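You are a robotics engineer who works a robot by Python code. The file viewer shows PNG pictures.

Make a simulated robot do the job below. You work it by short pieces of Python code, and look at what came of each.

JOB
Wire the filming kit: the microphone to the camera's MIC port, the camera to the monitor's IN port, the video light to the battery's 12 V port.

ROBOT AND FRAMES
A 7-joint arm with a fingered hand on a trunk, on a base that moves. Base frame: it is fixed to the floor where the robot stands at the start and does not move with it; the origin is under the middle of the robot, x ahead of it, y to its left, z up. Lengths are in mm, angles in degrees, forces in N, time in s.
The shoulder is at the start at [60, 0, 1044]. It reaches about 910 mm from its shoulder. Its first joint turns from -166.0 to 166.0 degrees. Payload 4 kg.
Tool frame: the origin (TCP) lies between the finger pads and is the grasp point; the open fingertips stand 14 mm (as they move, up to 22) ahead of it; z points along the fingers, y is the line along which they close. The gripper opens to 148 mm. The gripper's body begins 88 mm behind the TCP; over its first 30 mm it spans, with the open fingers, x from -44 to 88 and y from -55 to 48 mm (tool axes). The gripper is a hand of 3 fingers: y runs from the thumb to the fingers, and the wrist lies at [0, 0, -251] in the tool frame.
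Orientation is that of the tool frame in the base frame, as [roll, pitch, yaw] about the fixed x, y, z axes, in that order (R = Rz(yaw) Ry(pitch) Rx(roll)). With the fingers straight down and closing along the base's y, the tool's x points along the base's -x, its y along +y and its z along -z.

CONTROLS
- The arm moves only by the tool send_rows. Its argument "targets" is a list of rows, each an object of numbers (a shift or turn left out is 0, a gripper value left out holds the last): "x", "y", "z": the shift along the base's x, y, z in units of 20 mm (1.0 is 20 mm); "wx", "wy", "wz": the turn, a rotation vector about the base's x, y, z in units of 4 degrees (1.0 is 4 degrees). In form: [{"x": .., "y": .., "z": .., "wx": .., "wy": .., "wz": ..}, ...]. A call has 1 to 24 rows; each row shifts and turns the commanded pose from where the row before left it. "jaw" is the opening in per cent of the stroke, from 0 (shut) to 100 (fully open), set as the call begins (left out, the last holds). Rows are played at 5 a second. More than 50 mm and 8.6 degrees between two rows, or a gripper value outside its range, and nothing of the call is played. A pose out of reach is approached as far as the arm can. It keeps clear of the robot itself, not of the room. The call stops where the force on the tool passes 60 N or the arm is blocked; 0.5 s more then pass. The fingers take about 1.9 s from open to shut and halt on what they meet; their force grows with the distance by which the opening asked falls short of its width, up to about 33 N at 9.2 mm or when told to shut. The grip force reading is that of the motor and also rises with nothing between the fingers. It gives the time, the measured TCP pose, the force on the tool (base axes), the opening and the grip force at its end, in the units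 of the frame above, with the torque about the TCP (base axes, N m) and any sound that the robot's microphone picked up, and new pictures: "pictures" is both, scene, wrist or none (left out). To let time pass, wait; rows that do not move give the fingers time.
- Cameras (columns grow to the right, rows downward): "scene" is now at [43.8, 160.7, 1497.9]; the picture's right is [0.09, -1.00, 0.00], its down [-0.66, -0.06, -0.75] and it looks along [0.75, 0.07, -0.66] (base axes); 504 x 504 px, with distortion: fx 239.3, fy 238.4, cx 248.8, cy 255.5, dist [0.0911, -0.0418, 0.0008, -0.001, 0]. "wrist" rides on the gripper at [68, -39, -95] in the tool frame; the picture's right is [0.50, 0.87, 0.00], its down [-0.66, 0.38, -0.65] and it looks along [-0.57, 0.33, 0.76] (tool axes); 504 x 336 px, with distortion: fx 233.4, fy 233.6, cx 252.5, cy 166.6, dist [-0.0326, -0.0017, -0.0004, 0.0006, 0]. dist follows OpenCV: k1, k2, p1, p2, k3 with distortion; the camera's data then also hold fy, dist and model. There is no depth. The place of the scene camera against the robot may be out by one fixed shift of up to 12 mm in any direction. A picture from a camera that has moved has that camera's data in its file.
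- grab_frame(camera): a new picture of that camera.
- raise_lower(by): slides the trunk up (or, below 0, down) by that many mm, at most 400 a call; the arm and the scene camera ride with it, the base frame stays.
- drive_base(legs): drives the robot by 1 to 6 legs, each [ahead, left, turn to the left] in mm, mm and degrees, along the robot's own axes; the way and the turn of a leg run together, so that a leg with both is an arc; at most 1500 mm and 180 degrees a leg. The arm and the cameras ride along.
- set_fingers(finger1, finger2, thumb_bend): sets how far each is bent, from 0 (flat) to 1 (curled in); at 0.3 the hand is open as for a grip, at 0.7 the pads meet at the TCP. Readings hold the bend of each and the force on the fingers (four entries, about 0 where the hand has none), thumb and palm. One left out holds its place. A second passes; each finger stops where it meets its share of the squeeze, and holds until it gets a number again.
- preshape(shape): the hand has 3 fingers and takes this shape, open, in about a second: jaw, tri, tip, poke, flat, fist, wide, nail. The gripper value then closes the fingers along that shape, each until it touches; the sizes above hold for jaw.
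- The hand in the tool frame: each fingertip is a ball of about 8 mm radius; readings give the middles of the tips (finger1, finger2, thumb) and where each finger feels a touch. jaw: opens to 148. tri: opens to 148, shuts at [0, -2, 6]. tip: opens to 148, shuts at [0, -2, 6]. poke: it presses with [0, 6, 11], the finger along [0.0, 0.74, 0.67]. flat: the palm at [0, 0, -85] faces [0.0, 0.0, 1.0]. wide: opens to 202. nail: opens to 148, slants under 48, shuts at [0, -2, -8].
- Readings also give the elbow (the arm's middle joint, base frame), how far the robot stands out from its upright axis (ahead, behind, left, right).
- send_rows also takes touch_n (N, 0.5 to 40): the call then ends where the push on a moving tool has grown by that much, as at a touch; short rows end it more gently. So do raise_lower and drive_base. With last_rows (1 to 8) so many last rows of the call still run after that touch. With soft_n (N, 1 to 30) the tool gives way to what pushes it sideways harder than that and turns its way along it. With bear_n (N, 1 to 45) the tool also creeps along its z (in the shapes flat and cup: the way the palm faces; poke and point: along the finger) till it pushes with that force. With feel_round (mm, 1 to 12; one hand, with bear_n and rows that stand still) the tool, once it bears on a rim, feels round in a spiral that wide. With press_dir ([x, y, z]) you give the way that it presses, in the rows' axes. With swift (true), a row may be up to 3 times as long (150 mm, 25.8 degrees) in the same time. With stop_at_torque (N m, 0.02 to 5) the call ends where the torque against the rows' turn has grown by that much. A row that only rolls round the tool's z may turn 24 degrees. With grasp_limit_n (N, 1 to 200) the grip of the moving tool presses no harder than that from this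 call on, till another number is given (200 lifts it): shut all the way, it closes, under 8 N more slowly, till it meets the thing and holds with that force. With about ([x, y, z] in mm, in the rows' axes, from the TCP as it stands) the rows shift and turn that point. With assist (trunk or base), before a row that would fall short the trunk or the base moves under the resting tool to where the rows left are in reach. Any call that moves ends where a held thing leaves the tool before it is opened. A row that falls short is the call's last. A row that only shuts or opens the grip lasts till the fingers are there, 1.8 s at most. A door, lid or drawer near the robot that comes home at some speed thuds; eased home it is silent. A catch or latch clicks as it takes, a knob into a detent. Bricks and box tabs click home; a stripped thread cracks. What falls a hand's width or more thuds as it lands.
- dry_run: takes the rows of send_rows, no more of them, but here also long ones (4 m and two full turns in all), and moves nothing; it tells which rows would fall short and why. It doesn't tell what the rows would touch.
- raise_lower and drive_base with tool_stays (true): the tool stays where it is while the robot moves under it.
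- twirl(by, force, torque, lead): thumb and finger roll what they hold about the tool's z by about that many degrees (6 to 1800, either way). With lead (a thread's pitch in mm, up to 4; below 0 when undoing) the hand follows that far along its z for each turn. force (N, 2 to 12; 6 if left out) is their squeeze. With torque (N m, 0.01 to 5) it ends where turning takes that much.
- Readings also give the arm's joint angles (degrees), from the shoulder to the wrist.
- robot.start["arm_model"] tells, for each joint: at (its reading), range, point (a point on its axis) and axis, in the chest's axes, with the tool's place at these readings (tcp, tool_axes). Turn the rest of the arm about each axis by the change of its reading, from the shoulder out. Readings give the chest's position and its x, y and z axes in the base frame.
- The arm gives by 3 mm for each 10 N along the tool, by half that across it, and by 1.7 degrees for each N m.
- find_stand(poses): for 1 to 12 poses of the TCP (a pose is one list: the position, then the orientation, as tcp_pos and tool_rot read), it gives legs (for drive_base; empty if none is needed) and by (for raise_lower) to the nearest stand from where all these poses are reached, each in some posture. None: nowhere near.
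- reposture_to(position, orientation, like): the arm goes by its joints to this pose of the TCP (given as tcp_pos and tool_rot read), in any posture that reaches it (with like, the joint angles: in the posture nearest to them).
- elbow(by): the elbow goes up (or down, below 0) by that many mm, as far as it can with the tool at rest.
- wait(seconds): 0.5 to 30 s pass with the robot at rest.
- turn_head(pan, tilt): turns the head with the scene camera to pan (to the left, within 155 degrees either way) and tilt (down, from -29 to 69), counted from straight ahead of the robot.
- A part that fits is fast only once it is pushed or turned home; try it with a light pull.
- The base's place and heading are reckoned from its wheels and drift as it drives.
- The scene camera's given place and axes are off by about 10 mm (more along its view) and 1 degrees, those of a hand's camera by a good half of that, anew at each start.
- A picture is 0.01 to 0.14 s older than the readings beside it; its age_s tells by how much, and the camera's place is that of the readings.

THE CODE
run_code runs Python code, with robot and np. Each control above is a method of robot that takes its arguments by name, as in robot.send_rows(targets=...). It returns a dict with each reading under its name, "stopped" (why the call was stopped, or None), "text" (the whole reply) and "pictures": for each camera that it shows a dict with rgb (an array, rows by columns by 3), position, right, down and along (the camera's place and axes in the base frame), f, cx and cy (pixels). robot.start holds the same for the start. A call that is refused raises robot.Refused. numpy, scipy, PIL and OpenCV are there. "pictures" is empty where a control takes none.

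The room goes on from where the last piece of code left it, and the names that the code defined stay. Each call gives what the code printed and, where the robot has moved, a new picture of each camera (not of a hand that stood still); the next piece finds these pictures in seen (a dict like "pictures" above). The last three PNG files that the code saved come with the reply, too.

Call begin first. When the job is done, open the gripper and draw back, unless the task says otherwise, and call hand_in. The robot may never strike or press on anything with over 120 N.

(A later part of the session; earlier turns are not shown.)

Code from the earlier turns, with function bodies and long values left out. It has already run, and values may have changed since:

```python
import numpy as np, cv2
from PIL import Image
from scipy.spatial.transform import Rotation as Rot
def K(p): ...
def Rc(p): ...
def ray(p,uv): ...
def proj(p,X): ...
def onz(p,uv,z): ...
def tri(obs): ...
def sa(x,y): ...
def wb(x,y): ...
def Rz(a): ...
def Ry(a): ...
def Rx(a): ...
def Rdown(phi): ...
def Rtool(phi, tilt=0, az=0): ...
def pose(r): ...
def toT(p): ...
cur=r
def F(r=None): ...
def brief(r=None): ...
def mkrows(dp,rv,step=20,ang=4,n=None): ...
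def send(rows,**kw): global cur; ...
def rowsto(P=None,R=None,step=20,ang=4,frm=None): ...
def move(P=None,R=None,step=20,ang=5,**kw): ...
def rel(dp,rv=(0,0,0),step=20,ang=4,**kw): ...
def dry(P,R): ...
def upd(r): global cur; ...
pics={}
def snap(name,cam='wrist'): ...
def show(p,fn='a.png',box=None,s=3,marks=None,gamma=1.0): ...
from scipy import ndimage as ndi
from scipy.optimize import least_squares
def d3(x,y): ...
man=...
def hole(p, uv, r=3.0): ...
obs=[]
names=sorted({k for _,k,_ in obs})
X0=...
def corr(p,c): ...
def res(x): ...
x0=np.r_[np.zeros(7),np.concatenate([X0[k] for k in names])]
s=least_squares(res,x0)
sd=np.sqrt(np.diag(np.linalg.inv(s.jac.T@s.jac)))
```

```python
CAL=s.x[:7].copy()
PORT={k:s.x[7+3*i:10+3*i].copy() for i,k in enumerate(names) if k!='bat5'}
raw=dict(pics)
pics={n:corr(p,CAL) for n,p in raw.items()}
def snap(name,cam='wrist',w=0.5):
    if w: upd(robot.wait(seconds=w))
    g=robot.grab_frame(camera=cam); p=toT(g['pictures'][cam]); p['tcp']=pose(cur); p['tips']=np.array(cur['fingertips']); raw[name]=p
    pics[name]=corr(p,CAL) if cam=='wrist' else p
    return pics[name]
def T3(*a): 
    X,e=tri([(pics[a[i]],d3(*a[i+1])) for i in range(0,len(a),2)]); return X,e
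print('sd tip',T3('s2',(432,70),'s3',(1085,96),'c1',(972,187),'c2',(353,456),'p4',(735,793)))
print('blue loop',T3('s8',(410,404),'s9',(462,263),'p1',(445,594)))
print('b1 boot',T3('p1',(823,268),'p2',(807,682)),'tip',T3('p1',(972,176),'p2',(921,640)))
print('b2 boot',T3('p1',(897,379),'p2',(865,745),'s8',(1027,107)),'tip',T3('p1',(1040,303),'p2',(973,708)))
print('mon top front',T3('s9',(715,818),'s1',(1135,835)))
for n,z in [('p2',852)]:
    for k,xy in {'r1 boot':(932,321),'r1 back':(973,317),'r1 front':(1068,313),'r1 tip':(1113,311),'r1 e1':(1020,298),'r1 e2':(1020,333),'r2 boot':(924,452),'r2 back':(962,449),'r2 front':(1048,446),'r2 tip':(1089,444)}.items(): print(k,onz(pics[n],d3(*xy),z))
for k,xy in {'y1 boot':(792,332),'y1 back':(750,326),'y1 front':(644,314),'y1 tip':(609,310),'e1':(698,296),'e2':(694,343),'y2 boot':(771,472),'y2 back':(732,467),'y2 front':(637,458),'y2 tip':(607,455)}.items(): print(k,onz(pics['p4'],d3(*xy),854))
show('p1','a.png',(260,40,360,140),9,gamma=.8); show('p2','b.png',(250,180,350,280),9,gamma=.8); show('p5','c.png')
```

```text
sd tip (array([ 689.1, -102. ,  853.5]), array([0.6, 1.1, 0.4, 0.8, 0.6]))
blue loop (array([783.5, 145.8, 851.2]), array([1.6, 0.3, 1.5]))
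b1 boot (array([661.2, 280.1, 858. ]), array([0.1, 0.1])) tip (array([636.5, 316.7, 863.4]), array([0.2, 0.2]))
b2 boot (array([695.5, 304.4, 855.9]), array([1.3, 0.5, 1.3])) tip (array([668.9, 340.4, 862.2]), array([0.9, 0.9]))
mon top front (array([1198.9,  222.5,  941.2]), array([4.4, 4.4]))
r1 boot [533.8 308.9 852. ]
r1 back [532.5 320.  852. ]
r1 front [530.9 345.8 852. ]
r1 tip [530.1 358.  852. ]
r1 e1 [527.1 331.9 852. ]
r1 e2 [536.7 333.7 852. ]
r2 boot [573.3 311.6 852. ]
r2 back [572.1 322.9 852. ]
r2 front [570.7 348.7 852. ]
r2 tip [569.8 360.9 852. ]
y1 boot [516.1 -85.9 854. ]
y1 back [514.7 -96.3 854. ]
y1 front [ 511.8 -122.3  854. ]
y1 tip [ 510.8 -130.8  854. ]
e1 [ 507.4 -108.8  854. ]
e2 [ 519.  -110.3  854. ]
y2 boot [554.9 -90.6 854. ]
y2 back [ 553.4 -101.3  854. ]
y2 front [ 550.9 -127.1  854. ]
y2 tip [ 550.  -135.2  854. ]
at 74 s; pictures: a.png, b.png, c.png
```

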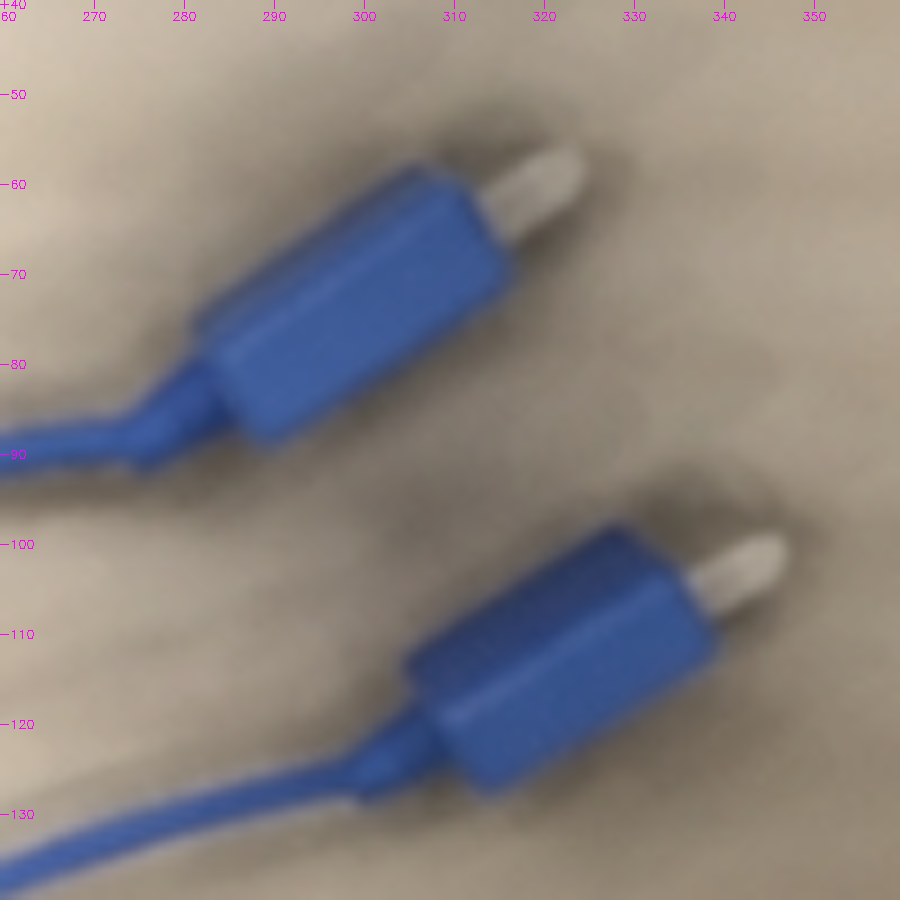

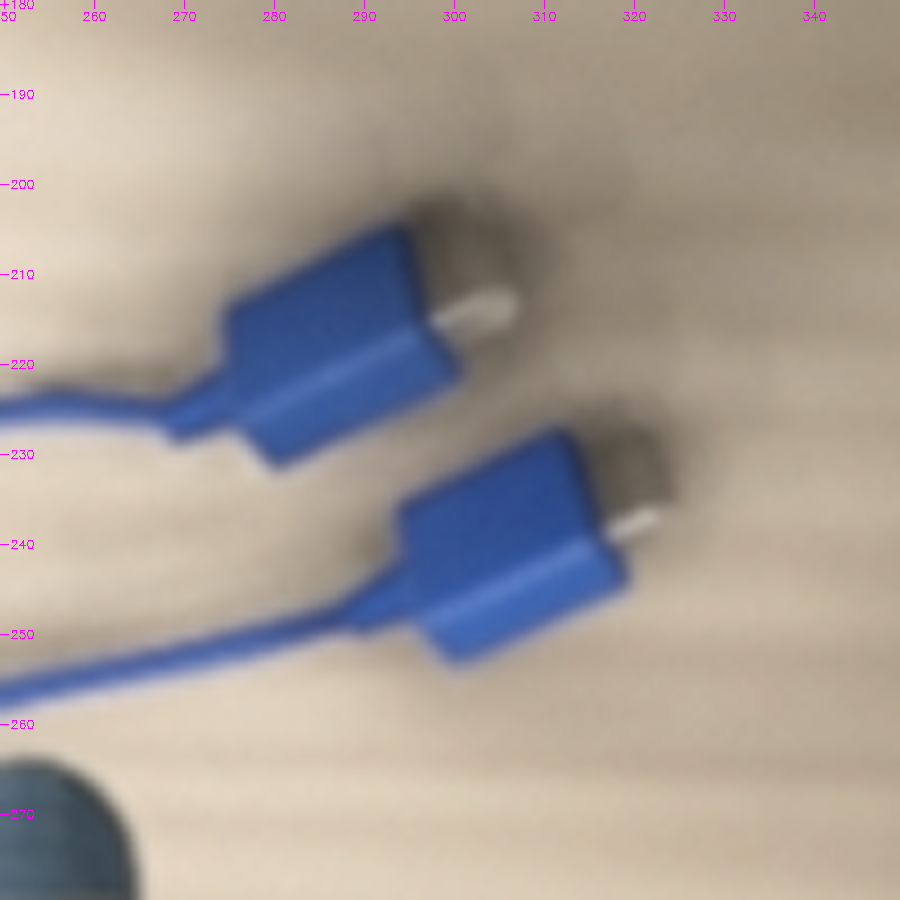

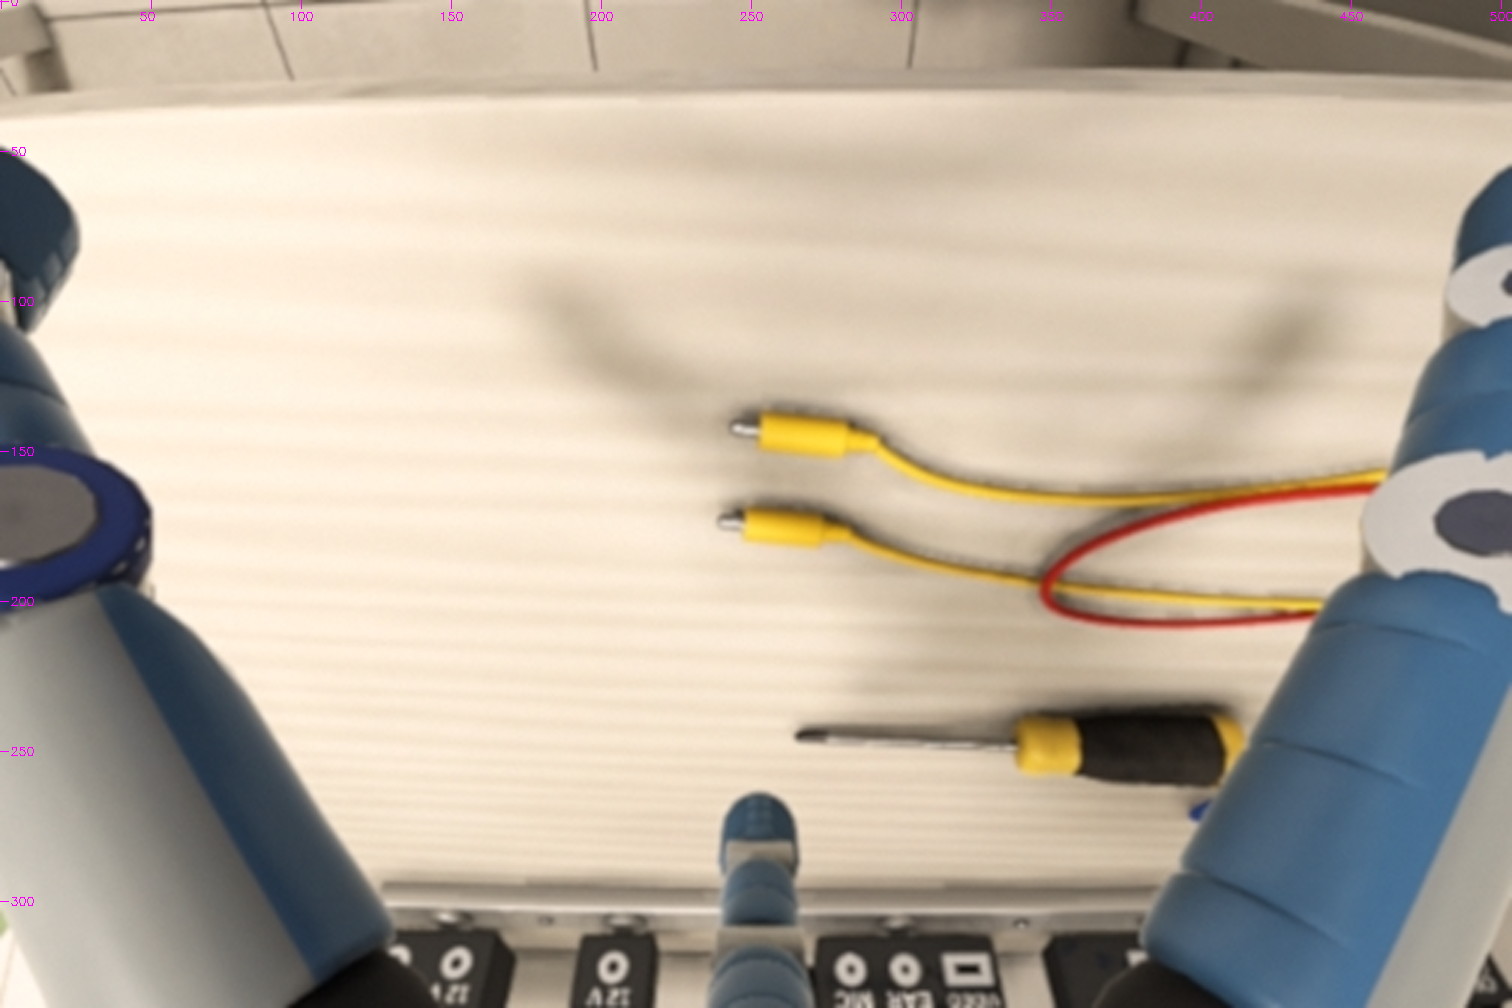

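```python
move([620,0,1100],Rtool(150,0),step=30,ang=6)
upd(robot.preshape(shape='jaw'))
send([{}]*2,jaw=7)
dry([450,150,1330],Rtool(180,60,90))
```

```text
every row is in reach
fingertips at the last pose, as now bent (base frame): [[398.0, 244.0, 1331.0], [417.0, 249.0, 1332.0], [409.0, 239.0, 1315.0]]
at 81 s; pictures: scene, wrist
```

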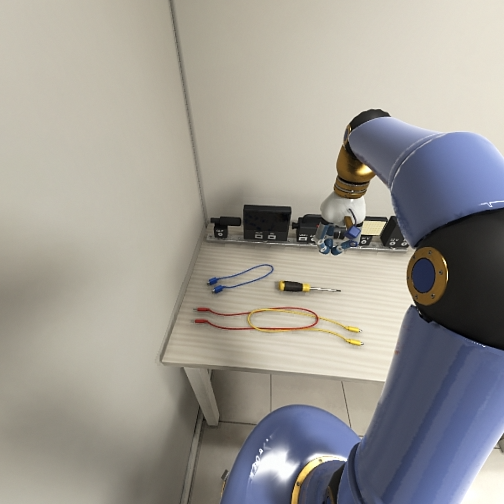

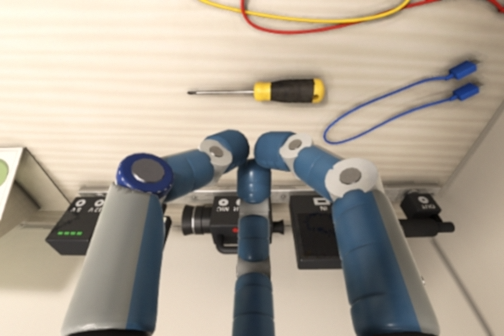

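```python
snap('hj')
move([450,150,1330],Rtool(180,75,90),step=30,ang=6); brief()
upd(robot.turn_head(pan=-5,tilt=30))
p=snap('h1','scene'); P,R=pose(cur)
c=proj(p,P)[0].astype(int); print(c)
show(p,'a.png',(max(0,c[0]-50),c[1]-80,c[0]+170,c[1]+70),6,marks=proj(p,P+p['tips']@R.T))
show('hj','b.png',(100,100,400,336),4)
```

```text
t84 stop: None P [ 449.4  149.  1330.4] z [0.01, 0.97, -0.26] F [-0.5  0.6 -0.5] w 10.7 g 0.1 ff [0.1, 0.1, 0.0, 0.0, 0.1, 0.0] J [9, -13, -8, 107, 71, 105, -98] 
[226 274]
at 86 s; pictures: scene, wrist, a.png, b.png
```

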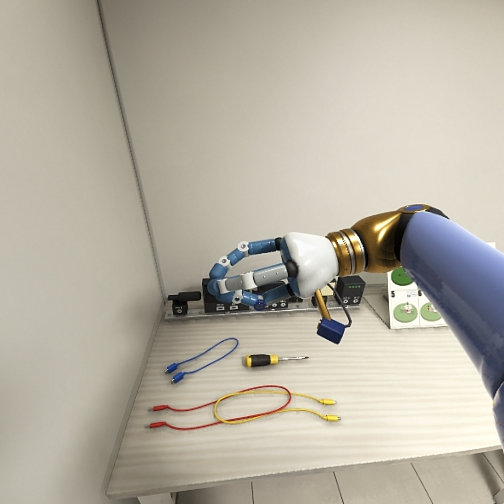

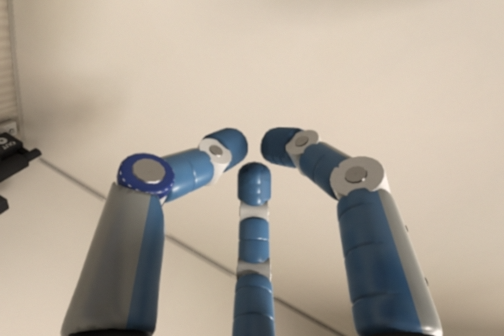

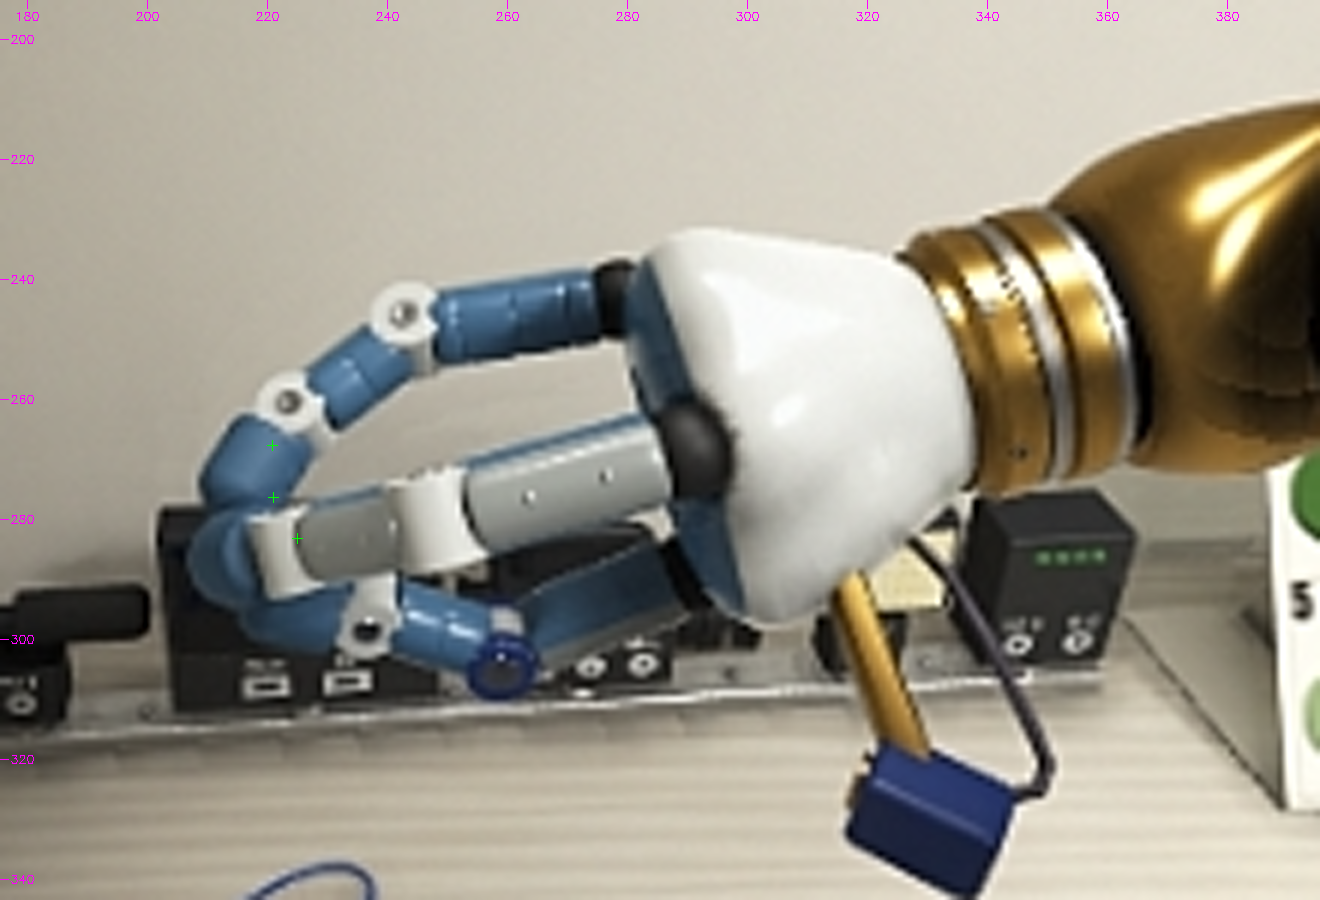

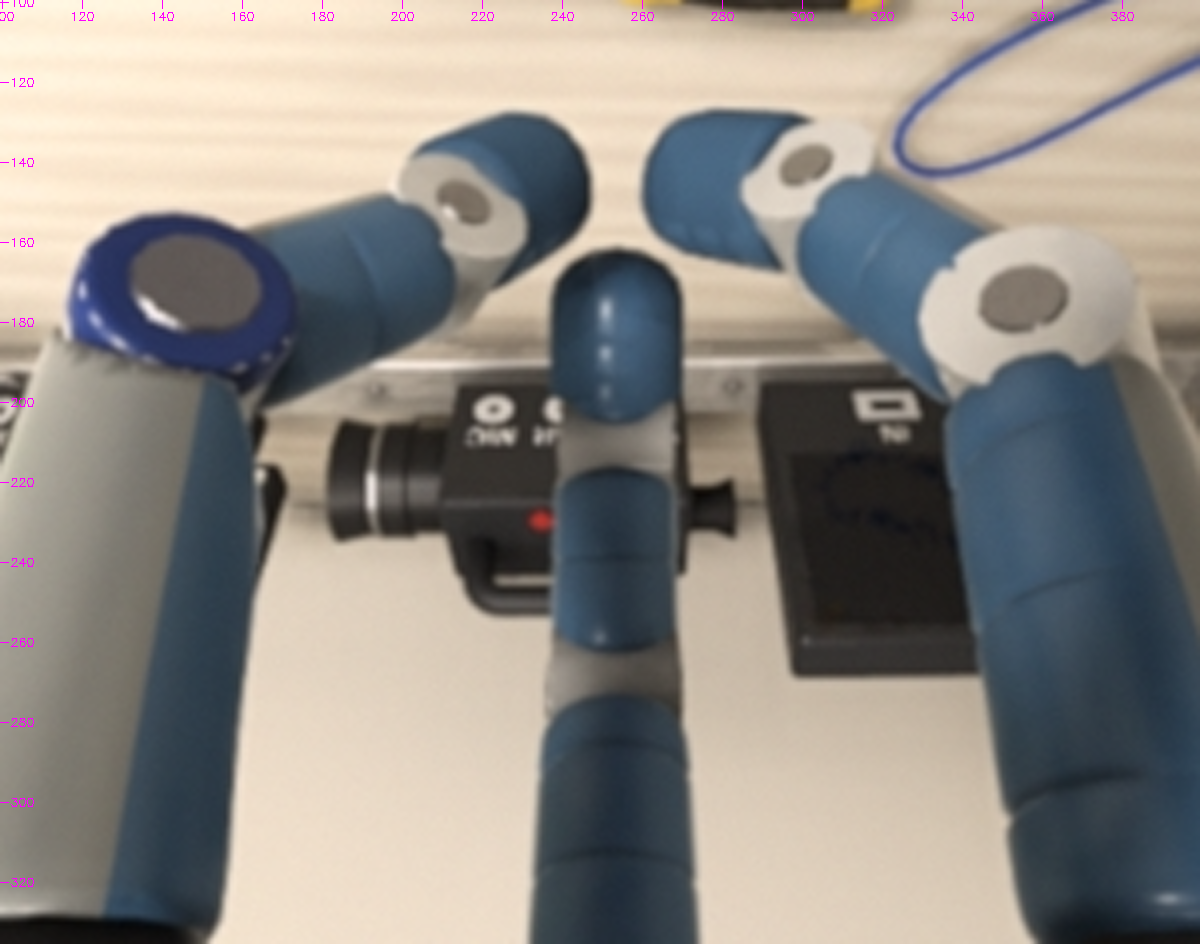

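```python
def intool(p):
    P,R=p['tcp']; q=dict(p); q['position']=R.T@(np.array(p['position'])-P)
    for k in ['right','down','along']: q[k]=R.T@np.array(p[k])
    return q
def onplane(p,uv,n,d0):
    o,d=ray(p,uv); n=np.array(n,float); return o+d*(d0-o@n)/(d@n)
q=intool(pics['hj']); print(q['position'],intool(raw['hj'])['position'],np.round(q['along'],3))
print('tips',q['tips'],proj(q,q['tips']),proj(intool(raw['hj']),q['tips']))
e1=np.array([np.cos(np.radians(30)),.5,0]); n1=np.array([.5,-np.cos(np.radians(30)),0])
for k,uv,w in [('PIP',(355,174),9),('DIP',(300.7,140.2),8)]:
    X=onplane(q,uv,n1,w); print('f1',k,X@e1,X[2])
for k,uv,w in [('PIP',(148,170),10),('DIP',(215,150),8)]:
    X=onplane(q,uv,[1,0,0],w); print('th',k,-X[1],X[2])
fn=np.array([np.cos(np.radians(1.2)),np.sin(np.radians(1.2)),0]); fd=np.mean([PORT[k]@fn for k in PORT]); print({k:round(PORT[k]@fn,1) for k in PORT})
for k,n,xy in [('mon top R','s9',(715,818)),('mon bottom','s9',(725,505)),('cam top','s1',(720,650)),('cam top2','s1',(995,645)),('bat top','s4',(482,997)),('light base top','s4',(1030,800)),('mic base top','s8',(1045,765))]:
    print(k,onplane(pics[n],d3(*xy),fn,fd))
print('light panel corner',T3('s1',(518,607),'s4',(843,828)) ,T3('s1',(518,607),'s3',(722,826)))
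print('light LL', T3('s3',(502,826),'s4',(843,828),'s1',(310,607)))
print('mic barrel',T3('s8',(990,853),'s9',(955,657)))
print('rail end top',T3('s3',(252,656),'s4',(533,657)),T3('s8',(1100,617),'s9',(1050,476),'p1',(1046,810)))
```

```text
[ 68.1 -41.3 -92.6] [ 66.3 -38.5 -94.8] [-0.6  0.3  0.8]
tips [[ 10.5   6.2   5.2]
 [-11.4   5.9   5.9]
 [  0.4 -13.6   5.9]] [[275.8 149.7]
 [254.2 174.6]
 [233.8 146.8]] [[272.9 143.7]
 [251.5 169.8]
 [230.4 141.2]]
f1 PIP 41.82915657359297 -37.714332353233274
f1 DIP 27.476495906059977 -7.101915966922178
th PIP 45.43190654440014 -39.47289081536068
th DIP 25.20968855402606 -13.316426789907098
{'EAR': np.float64(890.9), 'IN': np.float64(890.9), 'MIC': np.float64(891.0), 'OUT': np.float64(890.4), 'VID': np.float64(891.1), 'bat12': np.float64(890.0), 'light': np.float64(890.0), 'mic': np.float64(888.7)}
mon top R [ 885.5  240.7 1015.2]
mon bottom [885.5 239.5 882.8]
cam top [892.2 -76.5 949.5]
cam top2 [889.9  31.4 947.9]
bat top [ 898.2 -366.5  982.3]
light base top [ 894.5 -186.2  923.1]
mic base top [883.2 353.2 924.4]
light panel corner (array([1022.5, -223.5,  879.6]), array([25.3, 25.3])) (array([ 913.4, -171.5,  922. ]), array([4.1, 4.1]))
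light LL (array([ 898.2, -251.7,  930.2]), array([0.9, 1.5, 1.1]))
mic barrel (array([901.6, 334.7, 948.8]), array([0.4, 0.4]))
rail end top (array([ 907. , -376.9,  863.1]), array([0.6, 0.6])) (array([883.4, 389.4, 866. ]), array([0.8, 0.4, 0.8]))
at 86 s; pictures: none, as the robot has not moved
```

```python
def tips(r=None):
    r=r or cur; t=np.array(r['fingertips']); return [(round(float(np.hypot(*x[:2])*np.sign(x[:2]@e)),1),float(x[2])) for x,e in zip(t,[np.array([.866,.5]),np.array([-.866,.5]),np.array([0,-1.])])]
def sf(**k):
    upd(robot.set_fingers(**k)); print(k,'bend',cur['bend'],'tips(r,z)',tips(),'w',cur['width'],'g',cur['grip_force'],cur['finger forces'],cur['shape'])
sf(finger1=.5,finger2=.5,thumb_bend=.5)
ims=[]
for b in [0,.15,.7,.75,.8,.9,1.0]:
    sf(finger2=b)
    if b in (0,.8,1.0): ims.append(show(snap('t','scene'),None,(180,200,320,330),4))
Image.fromarray(np.hstack(ims)).save('a.png')
sf(finger2=.5)
upd(robot.preshape(shape='nail')); send([{}]*2,jaw=20); print(tips(),cur['bend'])
sf(finger2=.62)
sf(thumb_bend=.62)
print(cur['text'])
show(snap('t','scene'),'b.png',(180,200,320,330),6);
```

```text
{'finger1': 0.5, 'finger2': 0.5, 'thumb_bend': 0.5} bend [0.5, 0.5, 0.5] tips(r,z) [(44.7, 5.8), (44.1, 5.7), (44.9, 6.2)] w 61.9 g 0.1 [0.0, 0.0, 0.0, 0.0, 0.1, 0.0] fingers
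{'finger2': 0} bend [0.5, 0.12, 0.5] tips(r,z) [(45.0, 5.6), (101.4, -6.8), (43.2, 6.0)] w 62.1 g 0.1 [0.0, 0.1, 0.0, 0.0, 0.0, 0.1] fingers
{'finger2': 0.15} bend [0.5, 0.15, 0.44] tips(r,z) [(45.0, 5.6), (99.9, -3.0), (44.8, 6.4)] w 62.2 g 0.0 [0.0, 0.0, 0.0, 0.0, 0.0, 0.0] fingers
{'finger2': 0.7} bend [0.5, 0.58, 0.5] tips(r,z) [(45.0, 5.6), (26.6, 11.0), (44.8, 6.4)] w 62.5 g 0.1 [0.1, 0.0, 0.0, 0.0, 0.0, 0.1] fingers
{'finger2': 0.75} bend [0.5, 0.75, 0.5] tips(r,z) [(45.0, 5.6), (-0.3, -0.2), (44.8, 6.4)] w 62.5 g 0.1 [0.1, 0.0, 0.1, 0.0, 0.0, 0.1] fingers
{'finger2': 0.8} bend [0.5, 0.8, 0.5] tips(r,z) [(45.0, 5.6), (-8.2, -7.9), (44.8, 6.4)] w 62.5 g 0.0 [0.0, 0.0, 0.0, 0.0, 0.0, 0.1] fingers
{'finger2': 0.9} bend [0.5, 0.9, 0.37] tips(r,z) [(45.0, 5.6), (-17.2, -26.9), (40.5, 4.5)] w 59.1 g 0.1 [0.0, 0.1, 0.0, 0.0, 0.0, 0.1] fingers
{'finger2': 1.0} bend [0.5, 1.0, 0.42] tips(r,z) [(45.0, 5.6), (-20.2, -45.2), (33.8, -0.8)] w 53.2 g 0.1 [0.0, 0.0, 0.0, 0.0, 0.0, 0.1] fingers
{'finger2': 0.5} bend [0.5, 0.64, 0.5] tips(r,z) [(45.0, 5.6), (21.8, -0.2), (33.2, 0.2)] w 53.6 g 0.1 [0.1, 0.0, 0.0, 0.0, 0.1, 0.0] fingers
[(23.0, -7.2), (21.8, -7.7), (23.3, -8.2)] [0.67, 0.67, 0.55]
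{'finger2': 0.62} bend [0.67, 0.63, 0.55] tips(r,z) [(23.0, -7.2), (21.7, 4.8), (23.3, -8.2)] w 24.1 g 0.0 [0.0, 0.0, 0.0, 0.0, 0.0, 0.1] fingers
{'thumb_bend': 0.62} bend [0.67, 0.62, 0.62] tips(r,z) [(23.0, -7.2), (23.2, 5.9), (18.4, 3.7)] w 22.0 g 0.0 [0.0, 0.0, 0.0, 0.0, 0.1, 0.0] fingers
time: 103.9
tcp_pos: [408.9, 239.3, 1330.1]
tool_rot: [105.0, 0.3, -168.2]
ft_force: [-0.3, 0.3, -0.9]
mean force: [-0.05, -0.08, 0.22]
ft_torque: [0.03, 0.0, 0.01]
width: 22.0
grip_force: 0.0
shape: fingers
bend: [0.67, 0.62, 0.62]
finger forces: [0.0, 0.0, 0.0, 0.0, 0.1, 0.0]
fingertips: [[20.1, 11.2, -7.2], [-20.2, 11.5, 5.9], [0.4, -18.4, 3.7]]
joint angles: [8.8, -13.3, -8.2, 106.9, 71.4, 104.8, -98.3]
elbow: [134.5, 29.9, 1381.0]
trunk travel left (down, up): [-479.0, 111.0]
robot x, y, heading: [119.7, 23.4, 12.0]
stands out: [389.0, 337.0, 327.0, 293.0]
chest position: [118.6, 26.0, 1043.5]
chest axes: [[0.9781, 0.2081, 0.0], [-0.2081, 0.9781, -0.0001], [0.0, 0.0001, 1.0]]
head pan, tilt: [-4.9, 30.1]
at 104 s; pictures: scene, wrist, a.png, b.png
```

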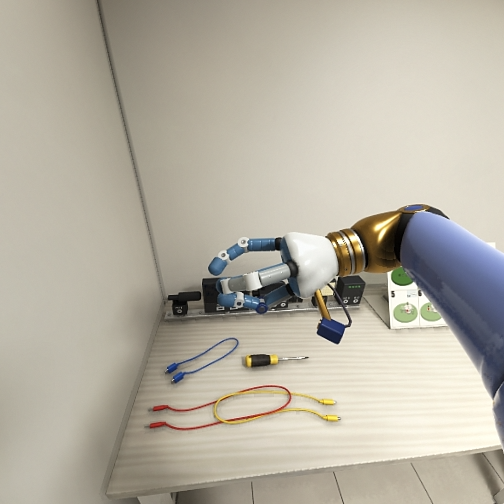

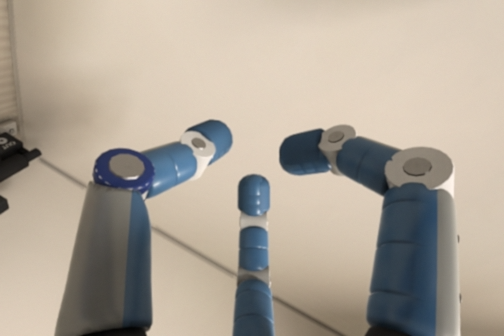

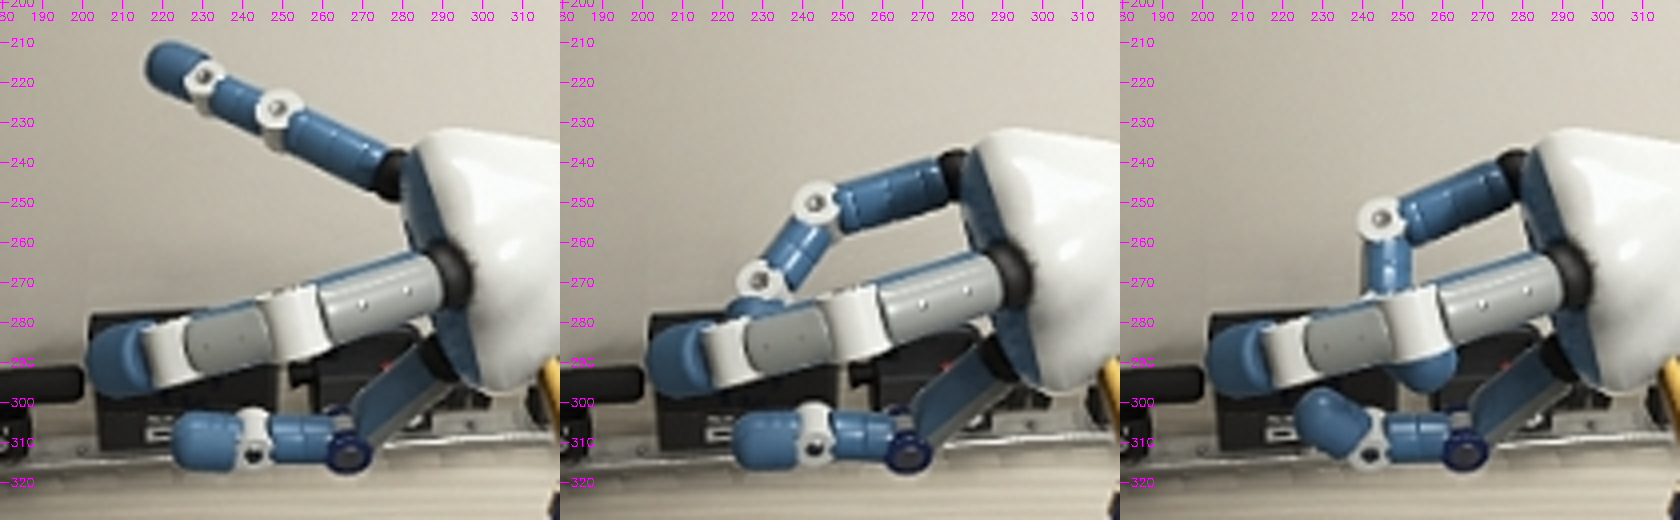

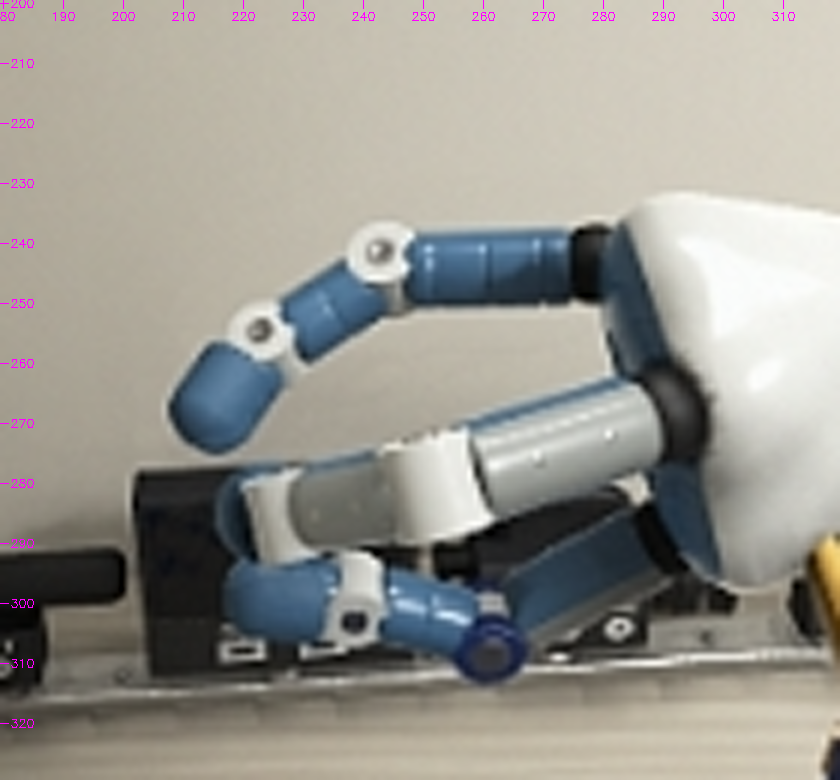

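```python
def sf(w=0.5,**k):
    upd(robot.set_fingers(**k))
    if w: upd(robot.wait(seconds=w))
    print(k,'bend',cur['bend'],'tips(r,z)',tips(),'w',cur['width'],'g',cur['grip_force'],cur['finger forces'],cur['shape'])
upd(robot.preshape(shape='jaw')); send([{}]*2,jaw=16); print(tips())
sf(finger1=.64,finger2=.64,thumb_bend=.64)
sf(finger2=.67,thumb_bend=.67)
sf(finger2=.70,thumb_bend=.70)
sf(finger2=.75,thumb_bend=.75)
print(cur['text'])
show(snap('t'),'a.png',(150,80,350,230),6)
sf(finger2=.64,thumb_bend=.64)
sf(finger1=.67)
```

```text
[(19.2, 6.5), (19.9, 5.6), (19.7, 6.8)]
{'finger1': 0.64, 'finger2': 0.64, 'thumb_bend': 0.64} bend [0.64, 0.64, 0.64] tips(r,z) [(20.0, 6.3), (18.7, 5.9), (19.7, 6.8)] w 19.1 g 0.1 [0.0, 0.1, 0.0, 0.0, 0.0, 0.0] fingers
{'finger2': 0.67, 'thumb_bend': 0.67} bend [0.64, 0.67, 0.67] tips(r,z) [(20.0, 6.3), (14.8, 6.2), (13.9, 5.8)] w 13.9 g 0.1 [0.1, 0.1, 0.0, 0.1, 0.0, 0.1] fingers
{'finger2': 0.7, 'thumb_bend': 0.7} bend [0.64, 0.69, 0.7] tips(r,z) [(20.0, 6.3), (7.7, 6.5), (7.7, 6.1)] w 9.8 g 0.0 [0.0, 0.0, 0.0, 0.0, 0.1, 0.0] fingers
{'finger2': 0.75, 'thumb_bend': 0.75} bend [0.64, 0.71, 0.71] tips(r,z) [(20.0, 6.3), (7.4, 4.3), (4.2, 4.3)] w 7.1 g 0.0 [0.1, 0.0, 0.1, 0.0, 0.0, 0.0] fingers
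time: 113.7
tcp_pos: [408.9, 239.3, 1330.1]
tool_rot: [105.0, 0.3, -168.2]
ft_force: [-0.5, 0.1, 0.2]
mean force: [-0.03, 0.28, 0.09]
ft_torque: [-0.02, -0.02, 0.01]
width: 7.1
grip_force: 0.0
shape: fingers
bend: [0.64, 0.71, 0.71]
finger forces: [0.1, 0.0, 0.1, 0.0, 0.0, 0.0]
fingertips: [[17.7, 9.3, 6.3], [-4.4, 5.9, 4.3], [0.2, -4.2, 4.3]]
joint angles: [8.8, -13.3, -8.2, 106.9, 71.4, 104.8, -98.3]
elbow: [134.5, 29.9, 1381.0]
trunk travel left (down, up): [-479.0, 111.0]
robot x, y, heading: [119.7, 23.4, 12.0]
stands out: [380.0, 337.0, 327.0, 293.0]
chest position: [118.6, 26.0, 1043.5]
chest axes: [[0.9781, 0.2081, 0.0], [-0.2081, 0.9781, -0.0001], [0.0, 0.0001, 1.0]]
head pan, tilt: [-4.9, 30.1]
{'finger2': 0.64, 'thumb_bend': 0.64} bend [0.64, 0.64, 0.63] tips(r,z) [(20.0, 6.3), (18.7, 6.0), (18.7, 6.6)] w 18.2 g 0.0 [0.0, 0.0, 0.1, 0.0, 0.0, 0.2] fingers
{'finger1': 0.67} bend [0.67, 0.64, 0.63] tips(r,z) [(14.1, 5.9), (18.7, 6.0), (18.7, 6.6)] w 14.1 g 0.0 [0.0, 0.0, 0.0, 0.0, 0.1, 0.0] fingers
at 117 s; pictures: scene, wrist, a.png
```

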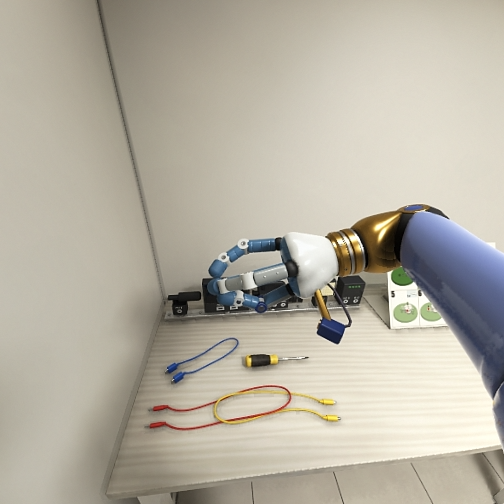

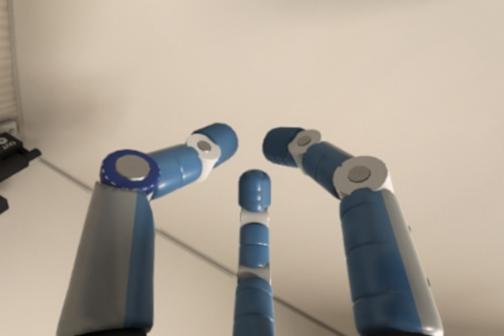

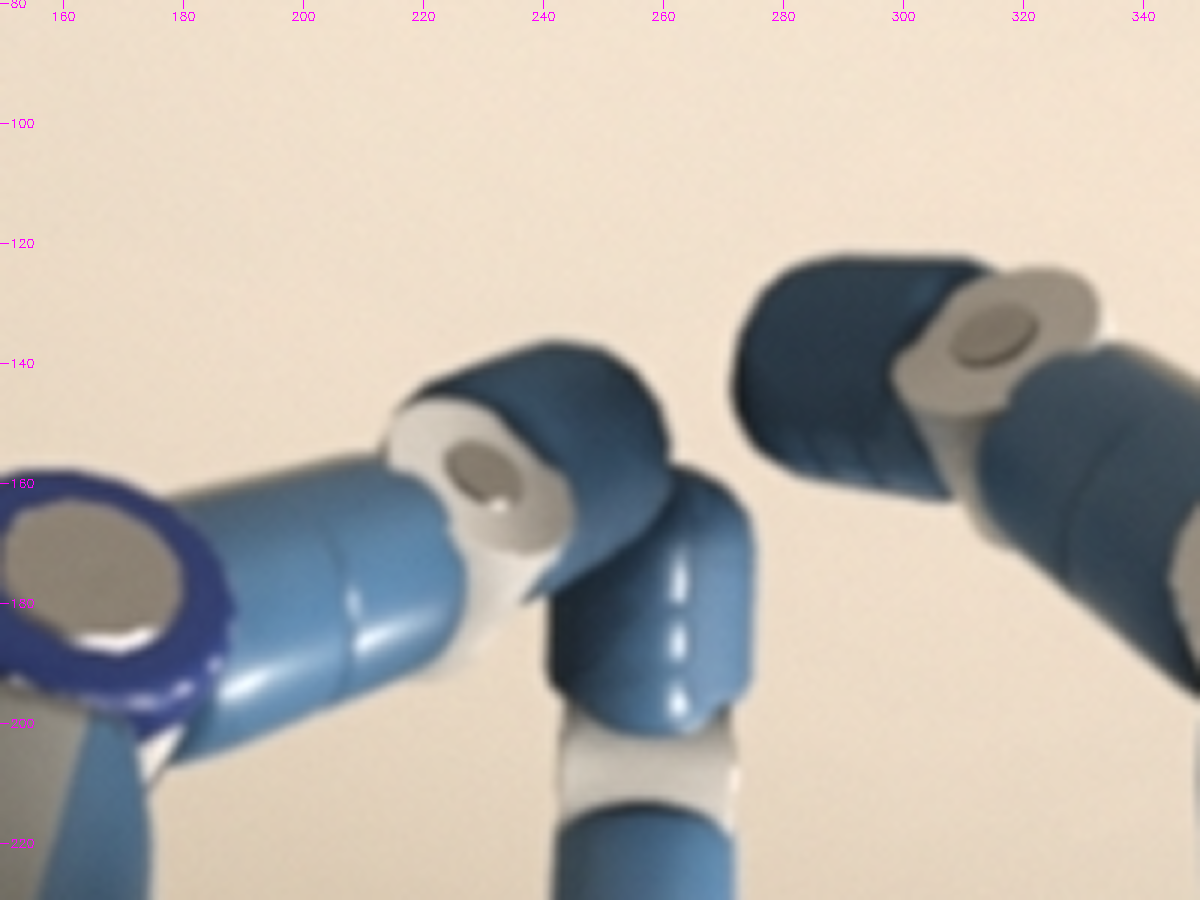

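```python
E1=np.array([np.cos(np.radians(30)),.5,0])
def Rg(az,th=52): return Rtool(az+30,th,az)
def pinchpt(r=None):
    r=r or cur; P,R=pose(r); t=np.array(r['fingertips']); return P+R@((t[1]+t[2])/2)
def tipsT(r=None):
    r=r or cur; P,R=pose(r); return P+np.array(r['fingertips'])@R.T
def tcp_for(G,R,rr=14.): return np.array(G,float)-R@(np.array([0,0,6.])-E1*rr/2)
upd(robot.turn_head(pan=0,tilt=45))
move([600,0,1100],Rtool(120,10,0),step=30,ang=7); brief()
R=Rg(0); dry(tcp_for([760,-230,900],R),R)
move(tcp_for([760,-230,900],R),R,step=25,ang=6); brief()
```

```text
t121 stop: None P [ 600.6    1.2 1100. ] z [0.17, 0.0, -0.99] F [-0.1  0.7 -0.4] w 14.1 g 0.1 ff [0.0, 0.1, 0.1, 0.0, 0.0, 0.0] J [12, 3, 13, 99, -1, 68, -29] 
every row is in reach
fingertips at the last pose, as now bent (base frame): [[804.0, -64.0, 915.0], [794.0, -83.0, 897.0], [787.0, -51.0, 897.0]]
t125 stop: None P [ 760.2 -232.1  908.7] z [0.79, -0.0, -0.62] F [-1.   0.  -0.4] w 14.1 g 0.0 ff [0.0, 0.0, 0.0, 0.1, 0.0, 0.1] J [47, 36, 20, 108, 115, 17, -85]
at 125 s; pictures: scene, wrist
```

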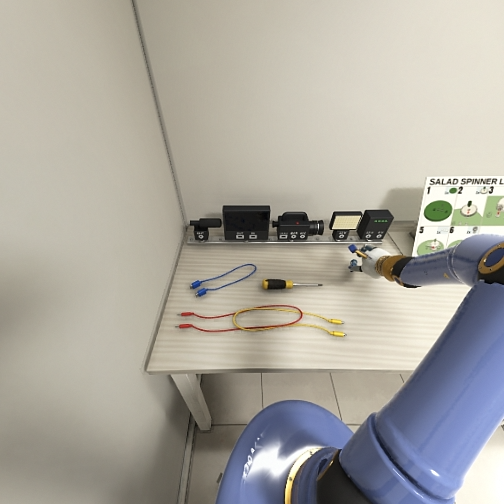

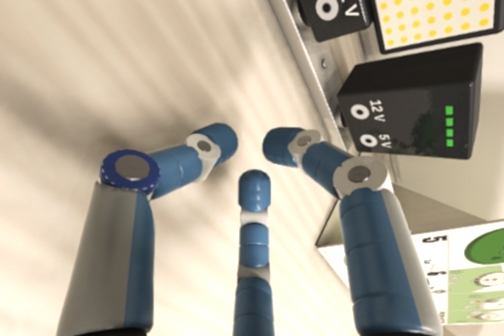

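```python
rel([0,0,-28],step=10); print(tipsT())
rel([0,0,-24],step=1.5,touch_n=1.5); print(cur['text']); print(tipsT())
show(snap('t'),'a.png'); brief(); print(tipsT())
rel([0,0,30],step=10); brief()
```

```text
[[ 772.9 -233.4  888.8]
 [ 759.  -249.6  870.9]
 [ 759.2 -216.6  870.1]]
STOPPED stopped in row 9: the force on the tool changed by as much as was asked; the commanded pose now lies on the row's line, as far along as the tool got
time: 128.6
tcp_pos: [792.4, -67.2, 871.1]
tool_rot: [147.3, -43.0, 55.0]
ft_force: [-0.7, 1.1, 0.8]
ft_torque: [0.0, 0.0, -0.02]
width: 13.3
grip_force: 1.2
shape: fingers
bend: [0.67, 0.64, 0.65]
finger forces: [0.1, 0.0, 0.0, 0.0, 1.3, 0.0]
fingertips: [[12.0, 7.4, 5.9], [-15.7, 10.2, 6.0], [0.6, -18.5, 6.4]]
touch: [-, -, [-4.6, -21.1, 16.2]]
joint angles: [43.0, 40.6, 14.9, 108.2, 124.7, 21.5, -94.7]
elbow: [393.6, -78.8, 1276.0]
joints allow a turn about the tool's z of: [320.0, -160.0]
trunk travel left (down, up): [-479.0, 111.0]
robot x, y, heading: [119.7, 23.4, 12.0]
stands out: [663.0, 337.0, 329.0, 293.0]
chest position: [118.5, 25.9, 1043.5]
chest axes: [[0.9781, 0.208, 0.0001], [-0.208, 0.9781, 0.0], [-0.0001, 0.0, 1.0]]
head pan, tilt: [0.0, 45.0]
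stopped in row 9: the force on the tool changed by as much as was asked; the commanded pose now lies on the row's line, as far along as the tool got
[[ 774.4 -230.9  878.6]
 [ 760.5 -247.2  860.7]
 [ 760.8 -214.2  860.3]]
t129 stop: None P [ 759.7 -230.6  870.2] z [0.79, -0.0, -0.62] F [ 0.2 -0.   0.6] w 15.2 g 0.1 ff [0.0, 0.0, 0.1, 0.1, 0.1, 0.0] J [43, 41, 15, 108, 125, 22, -95] 
[[ 773.  -231.   877.7]
 [ 759.1 -247.3  859.8]
 [ 757.7 -212.7  858.7]]
t130 stop: None P [ 759.5 -231.3  899.3] z [0.79, -0.0, -0.62] F [0.5 0.2 0.6] w 13.2 g 0.0 ff [0.1, 0.0, 0.1, 0.1, 0.0, 0.1] J [46, 37, 18, 108, 118, 18, -88]
at 130 s; pictures: scene, wrist, a.png
```

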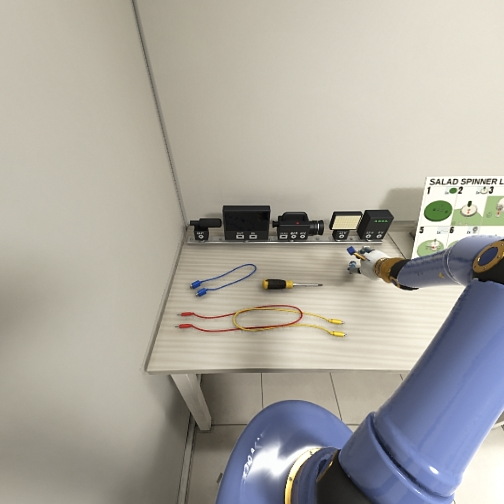

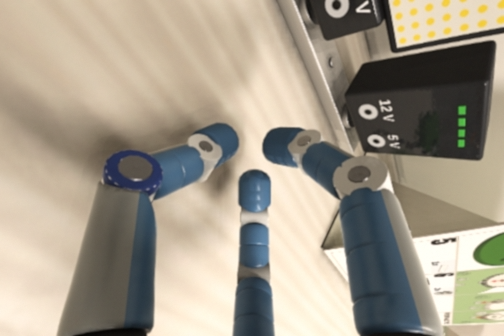

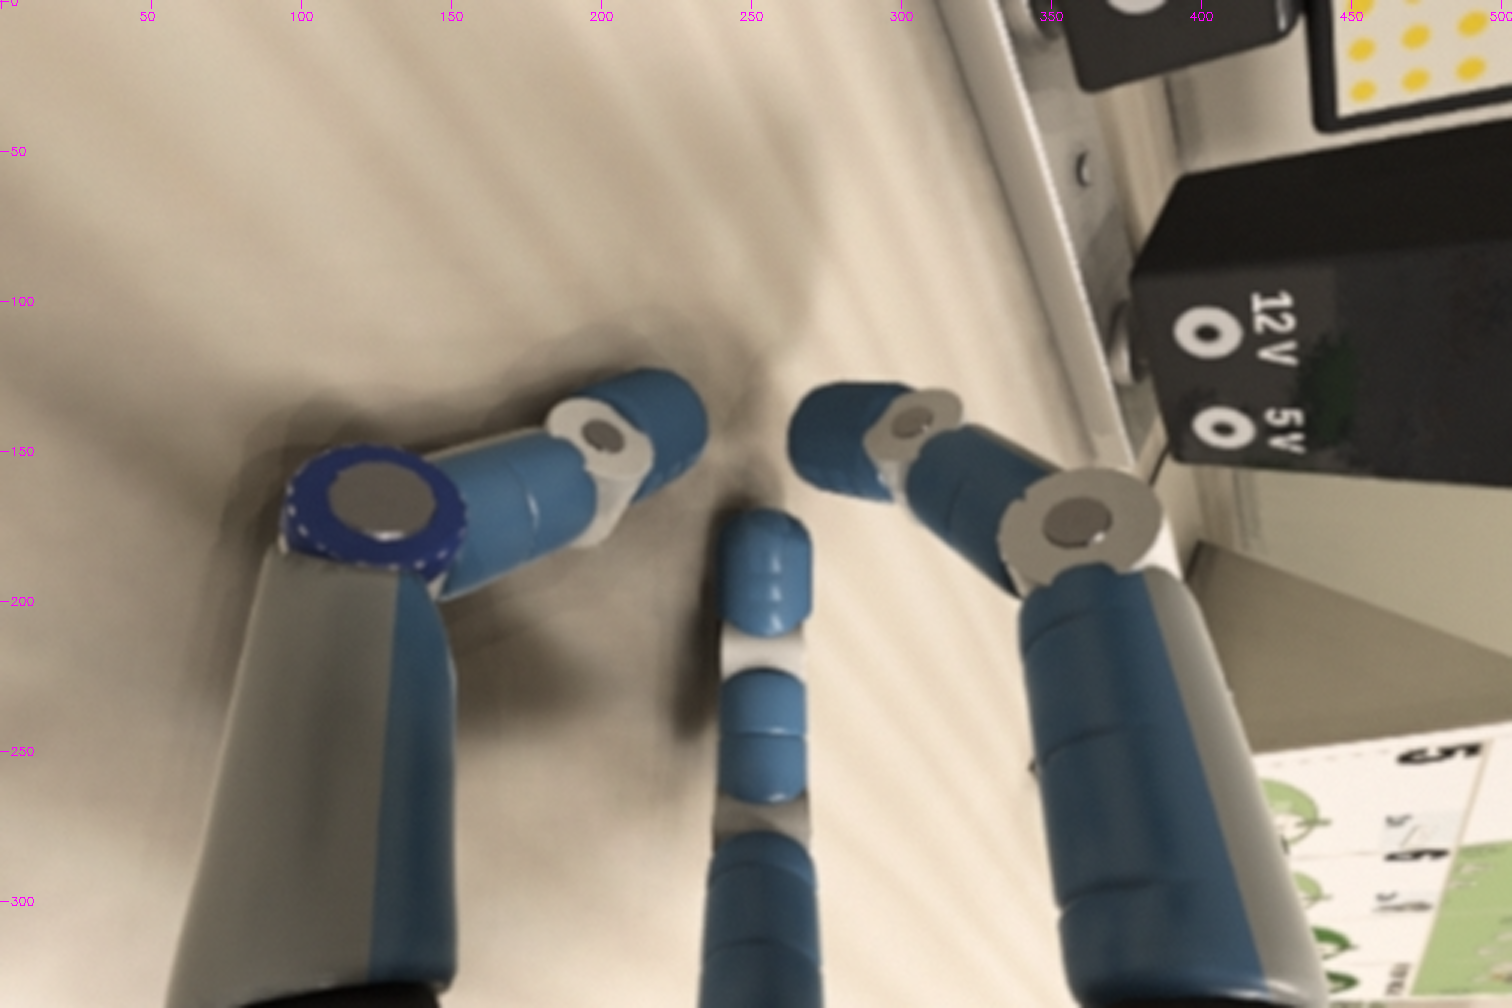

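```python
def mask(p,col):
    im=p['rgb'].astype(float); r,g,b=im[...,0],im[...,1],im[...,2]
    if col=='y': return (g-b)/(g+b+1)
    if col=='r': return (r-g)/(r+g+1)
    if col=='b': return (b-r)/(r+b+1)
print(T3('p4',(697,320),'p5',(803,435)),T3('p4',(684,462),'p5',(783,527)))
print(T3('p4',(792,332),'p5',(878,442),'p3',(97,307)),T3('p4',(771,472),'p5',(848,533),'p3',(137,436)))
print('cross',T3('p4',(1026,552),'p5',(1048,584),'p3',(408,513)))
def touchline(r=None):
    r=r or cur; P,R=pose(r); out=[]
    for t in r.get('touch',[]):
        try: out.append(P+R@np.array(t,float))
        except Exception: out.append(None)
    return out
rel([0,0,-26],step=10)
rel([0,0,-12],step=1,touch_n=4)
for i in range(4):
    upd(robot.wait(seconds=.5)); print(F(),cur['finger forces'],tipsT()[1:].tolist(),touchline())
rel([0,0,40],step=10)
```

```text
(array([ 511.9, -108.6,  858.8]), array([0.2, 0.2])) (array([ 549.3, -113.4,  859.3]), array([0.3, 0.3]))
(array([516.6, -85.4, 854.5]), array([0.8, 0.6, 0.3])) (array([555.4, -90.4, 854.3]), array([0.6, 0.7, 0.3]))
cross (array([582.5, -13.8, 852.6]), array([1.1, 0.8, 0.4]))
STOPPED stopped in row 7: the force on the tool changed by as much as was asked; the commanded pose now lies on the row's line, as far along as the tool got
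[ 0.2 -1.5  2.5] [0.0, 0.1, 0.0, 0.1, 2.6, 0.0] [[759.3126885541564, -249.23638312480023, 860.8944190425162], [758.483742096651, -216.39242359190698, 860.7295858775869]] [None, None, array([ 762.9, -217.2,  850.1])]
[ 0.2 -0.8  2.2] [0.0, 0.2, 0.0, 0.0, 1.6, 0.1] [[759.4166443995651, -248.74730932443333, 860.3944190425162], [757.6134985261664, -215.061177442463, 859.7917717246374]] [None, None, array([ 763. , -218. ,  851.3])]
[-0.1  0.2  2.7] [0.1, 0.1, 0.1, 0.0, 2.8, 0.0] [[758.7234320806407, -247.67985596203692, 860.9944190425163], [758.2302726606248, -215.3197269263767, 860.7734154636546]] [None, None, array([ 762.1, -215.5,  851.2])]
[-0.6 -0.2  2.7] [0.1, 0.1, 0.0, 0.0, 2.7, 0.1] [[758.1597026023574, -248.88907433574553, 858.7944190425163], [757.089017331862, -215.20167803727801, 858.642881319354]] [None, None, array([ 762. , -215.8,  848.7])]
at 136 s; pictures: scene, wrist
```

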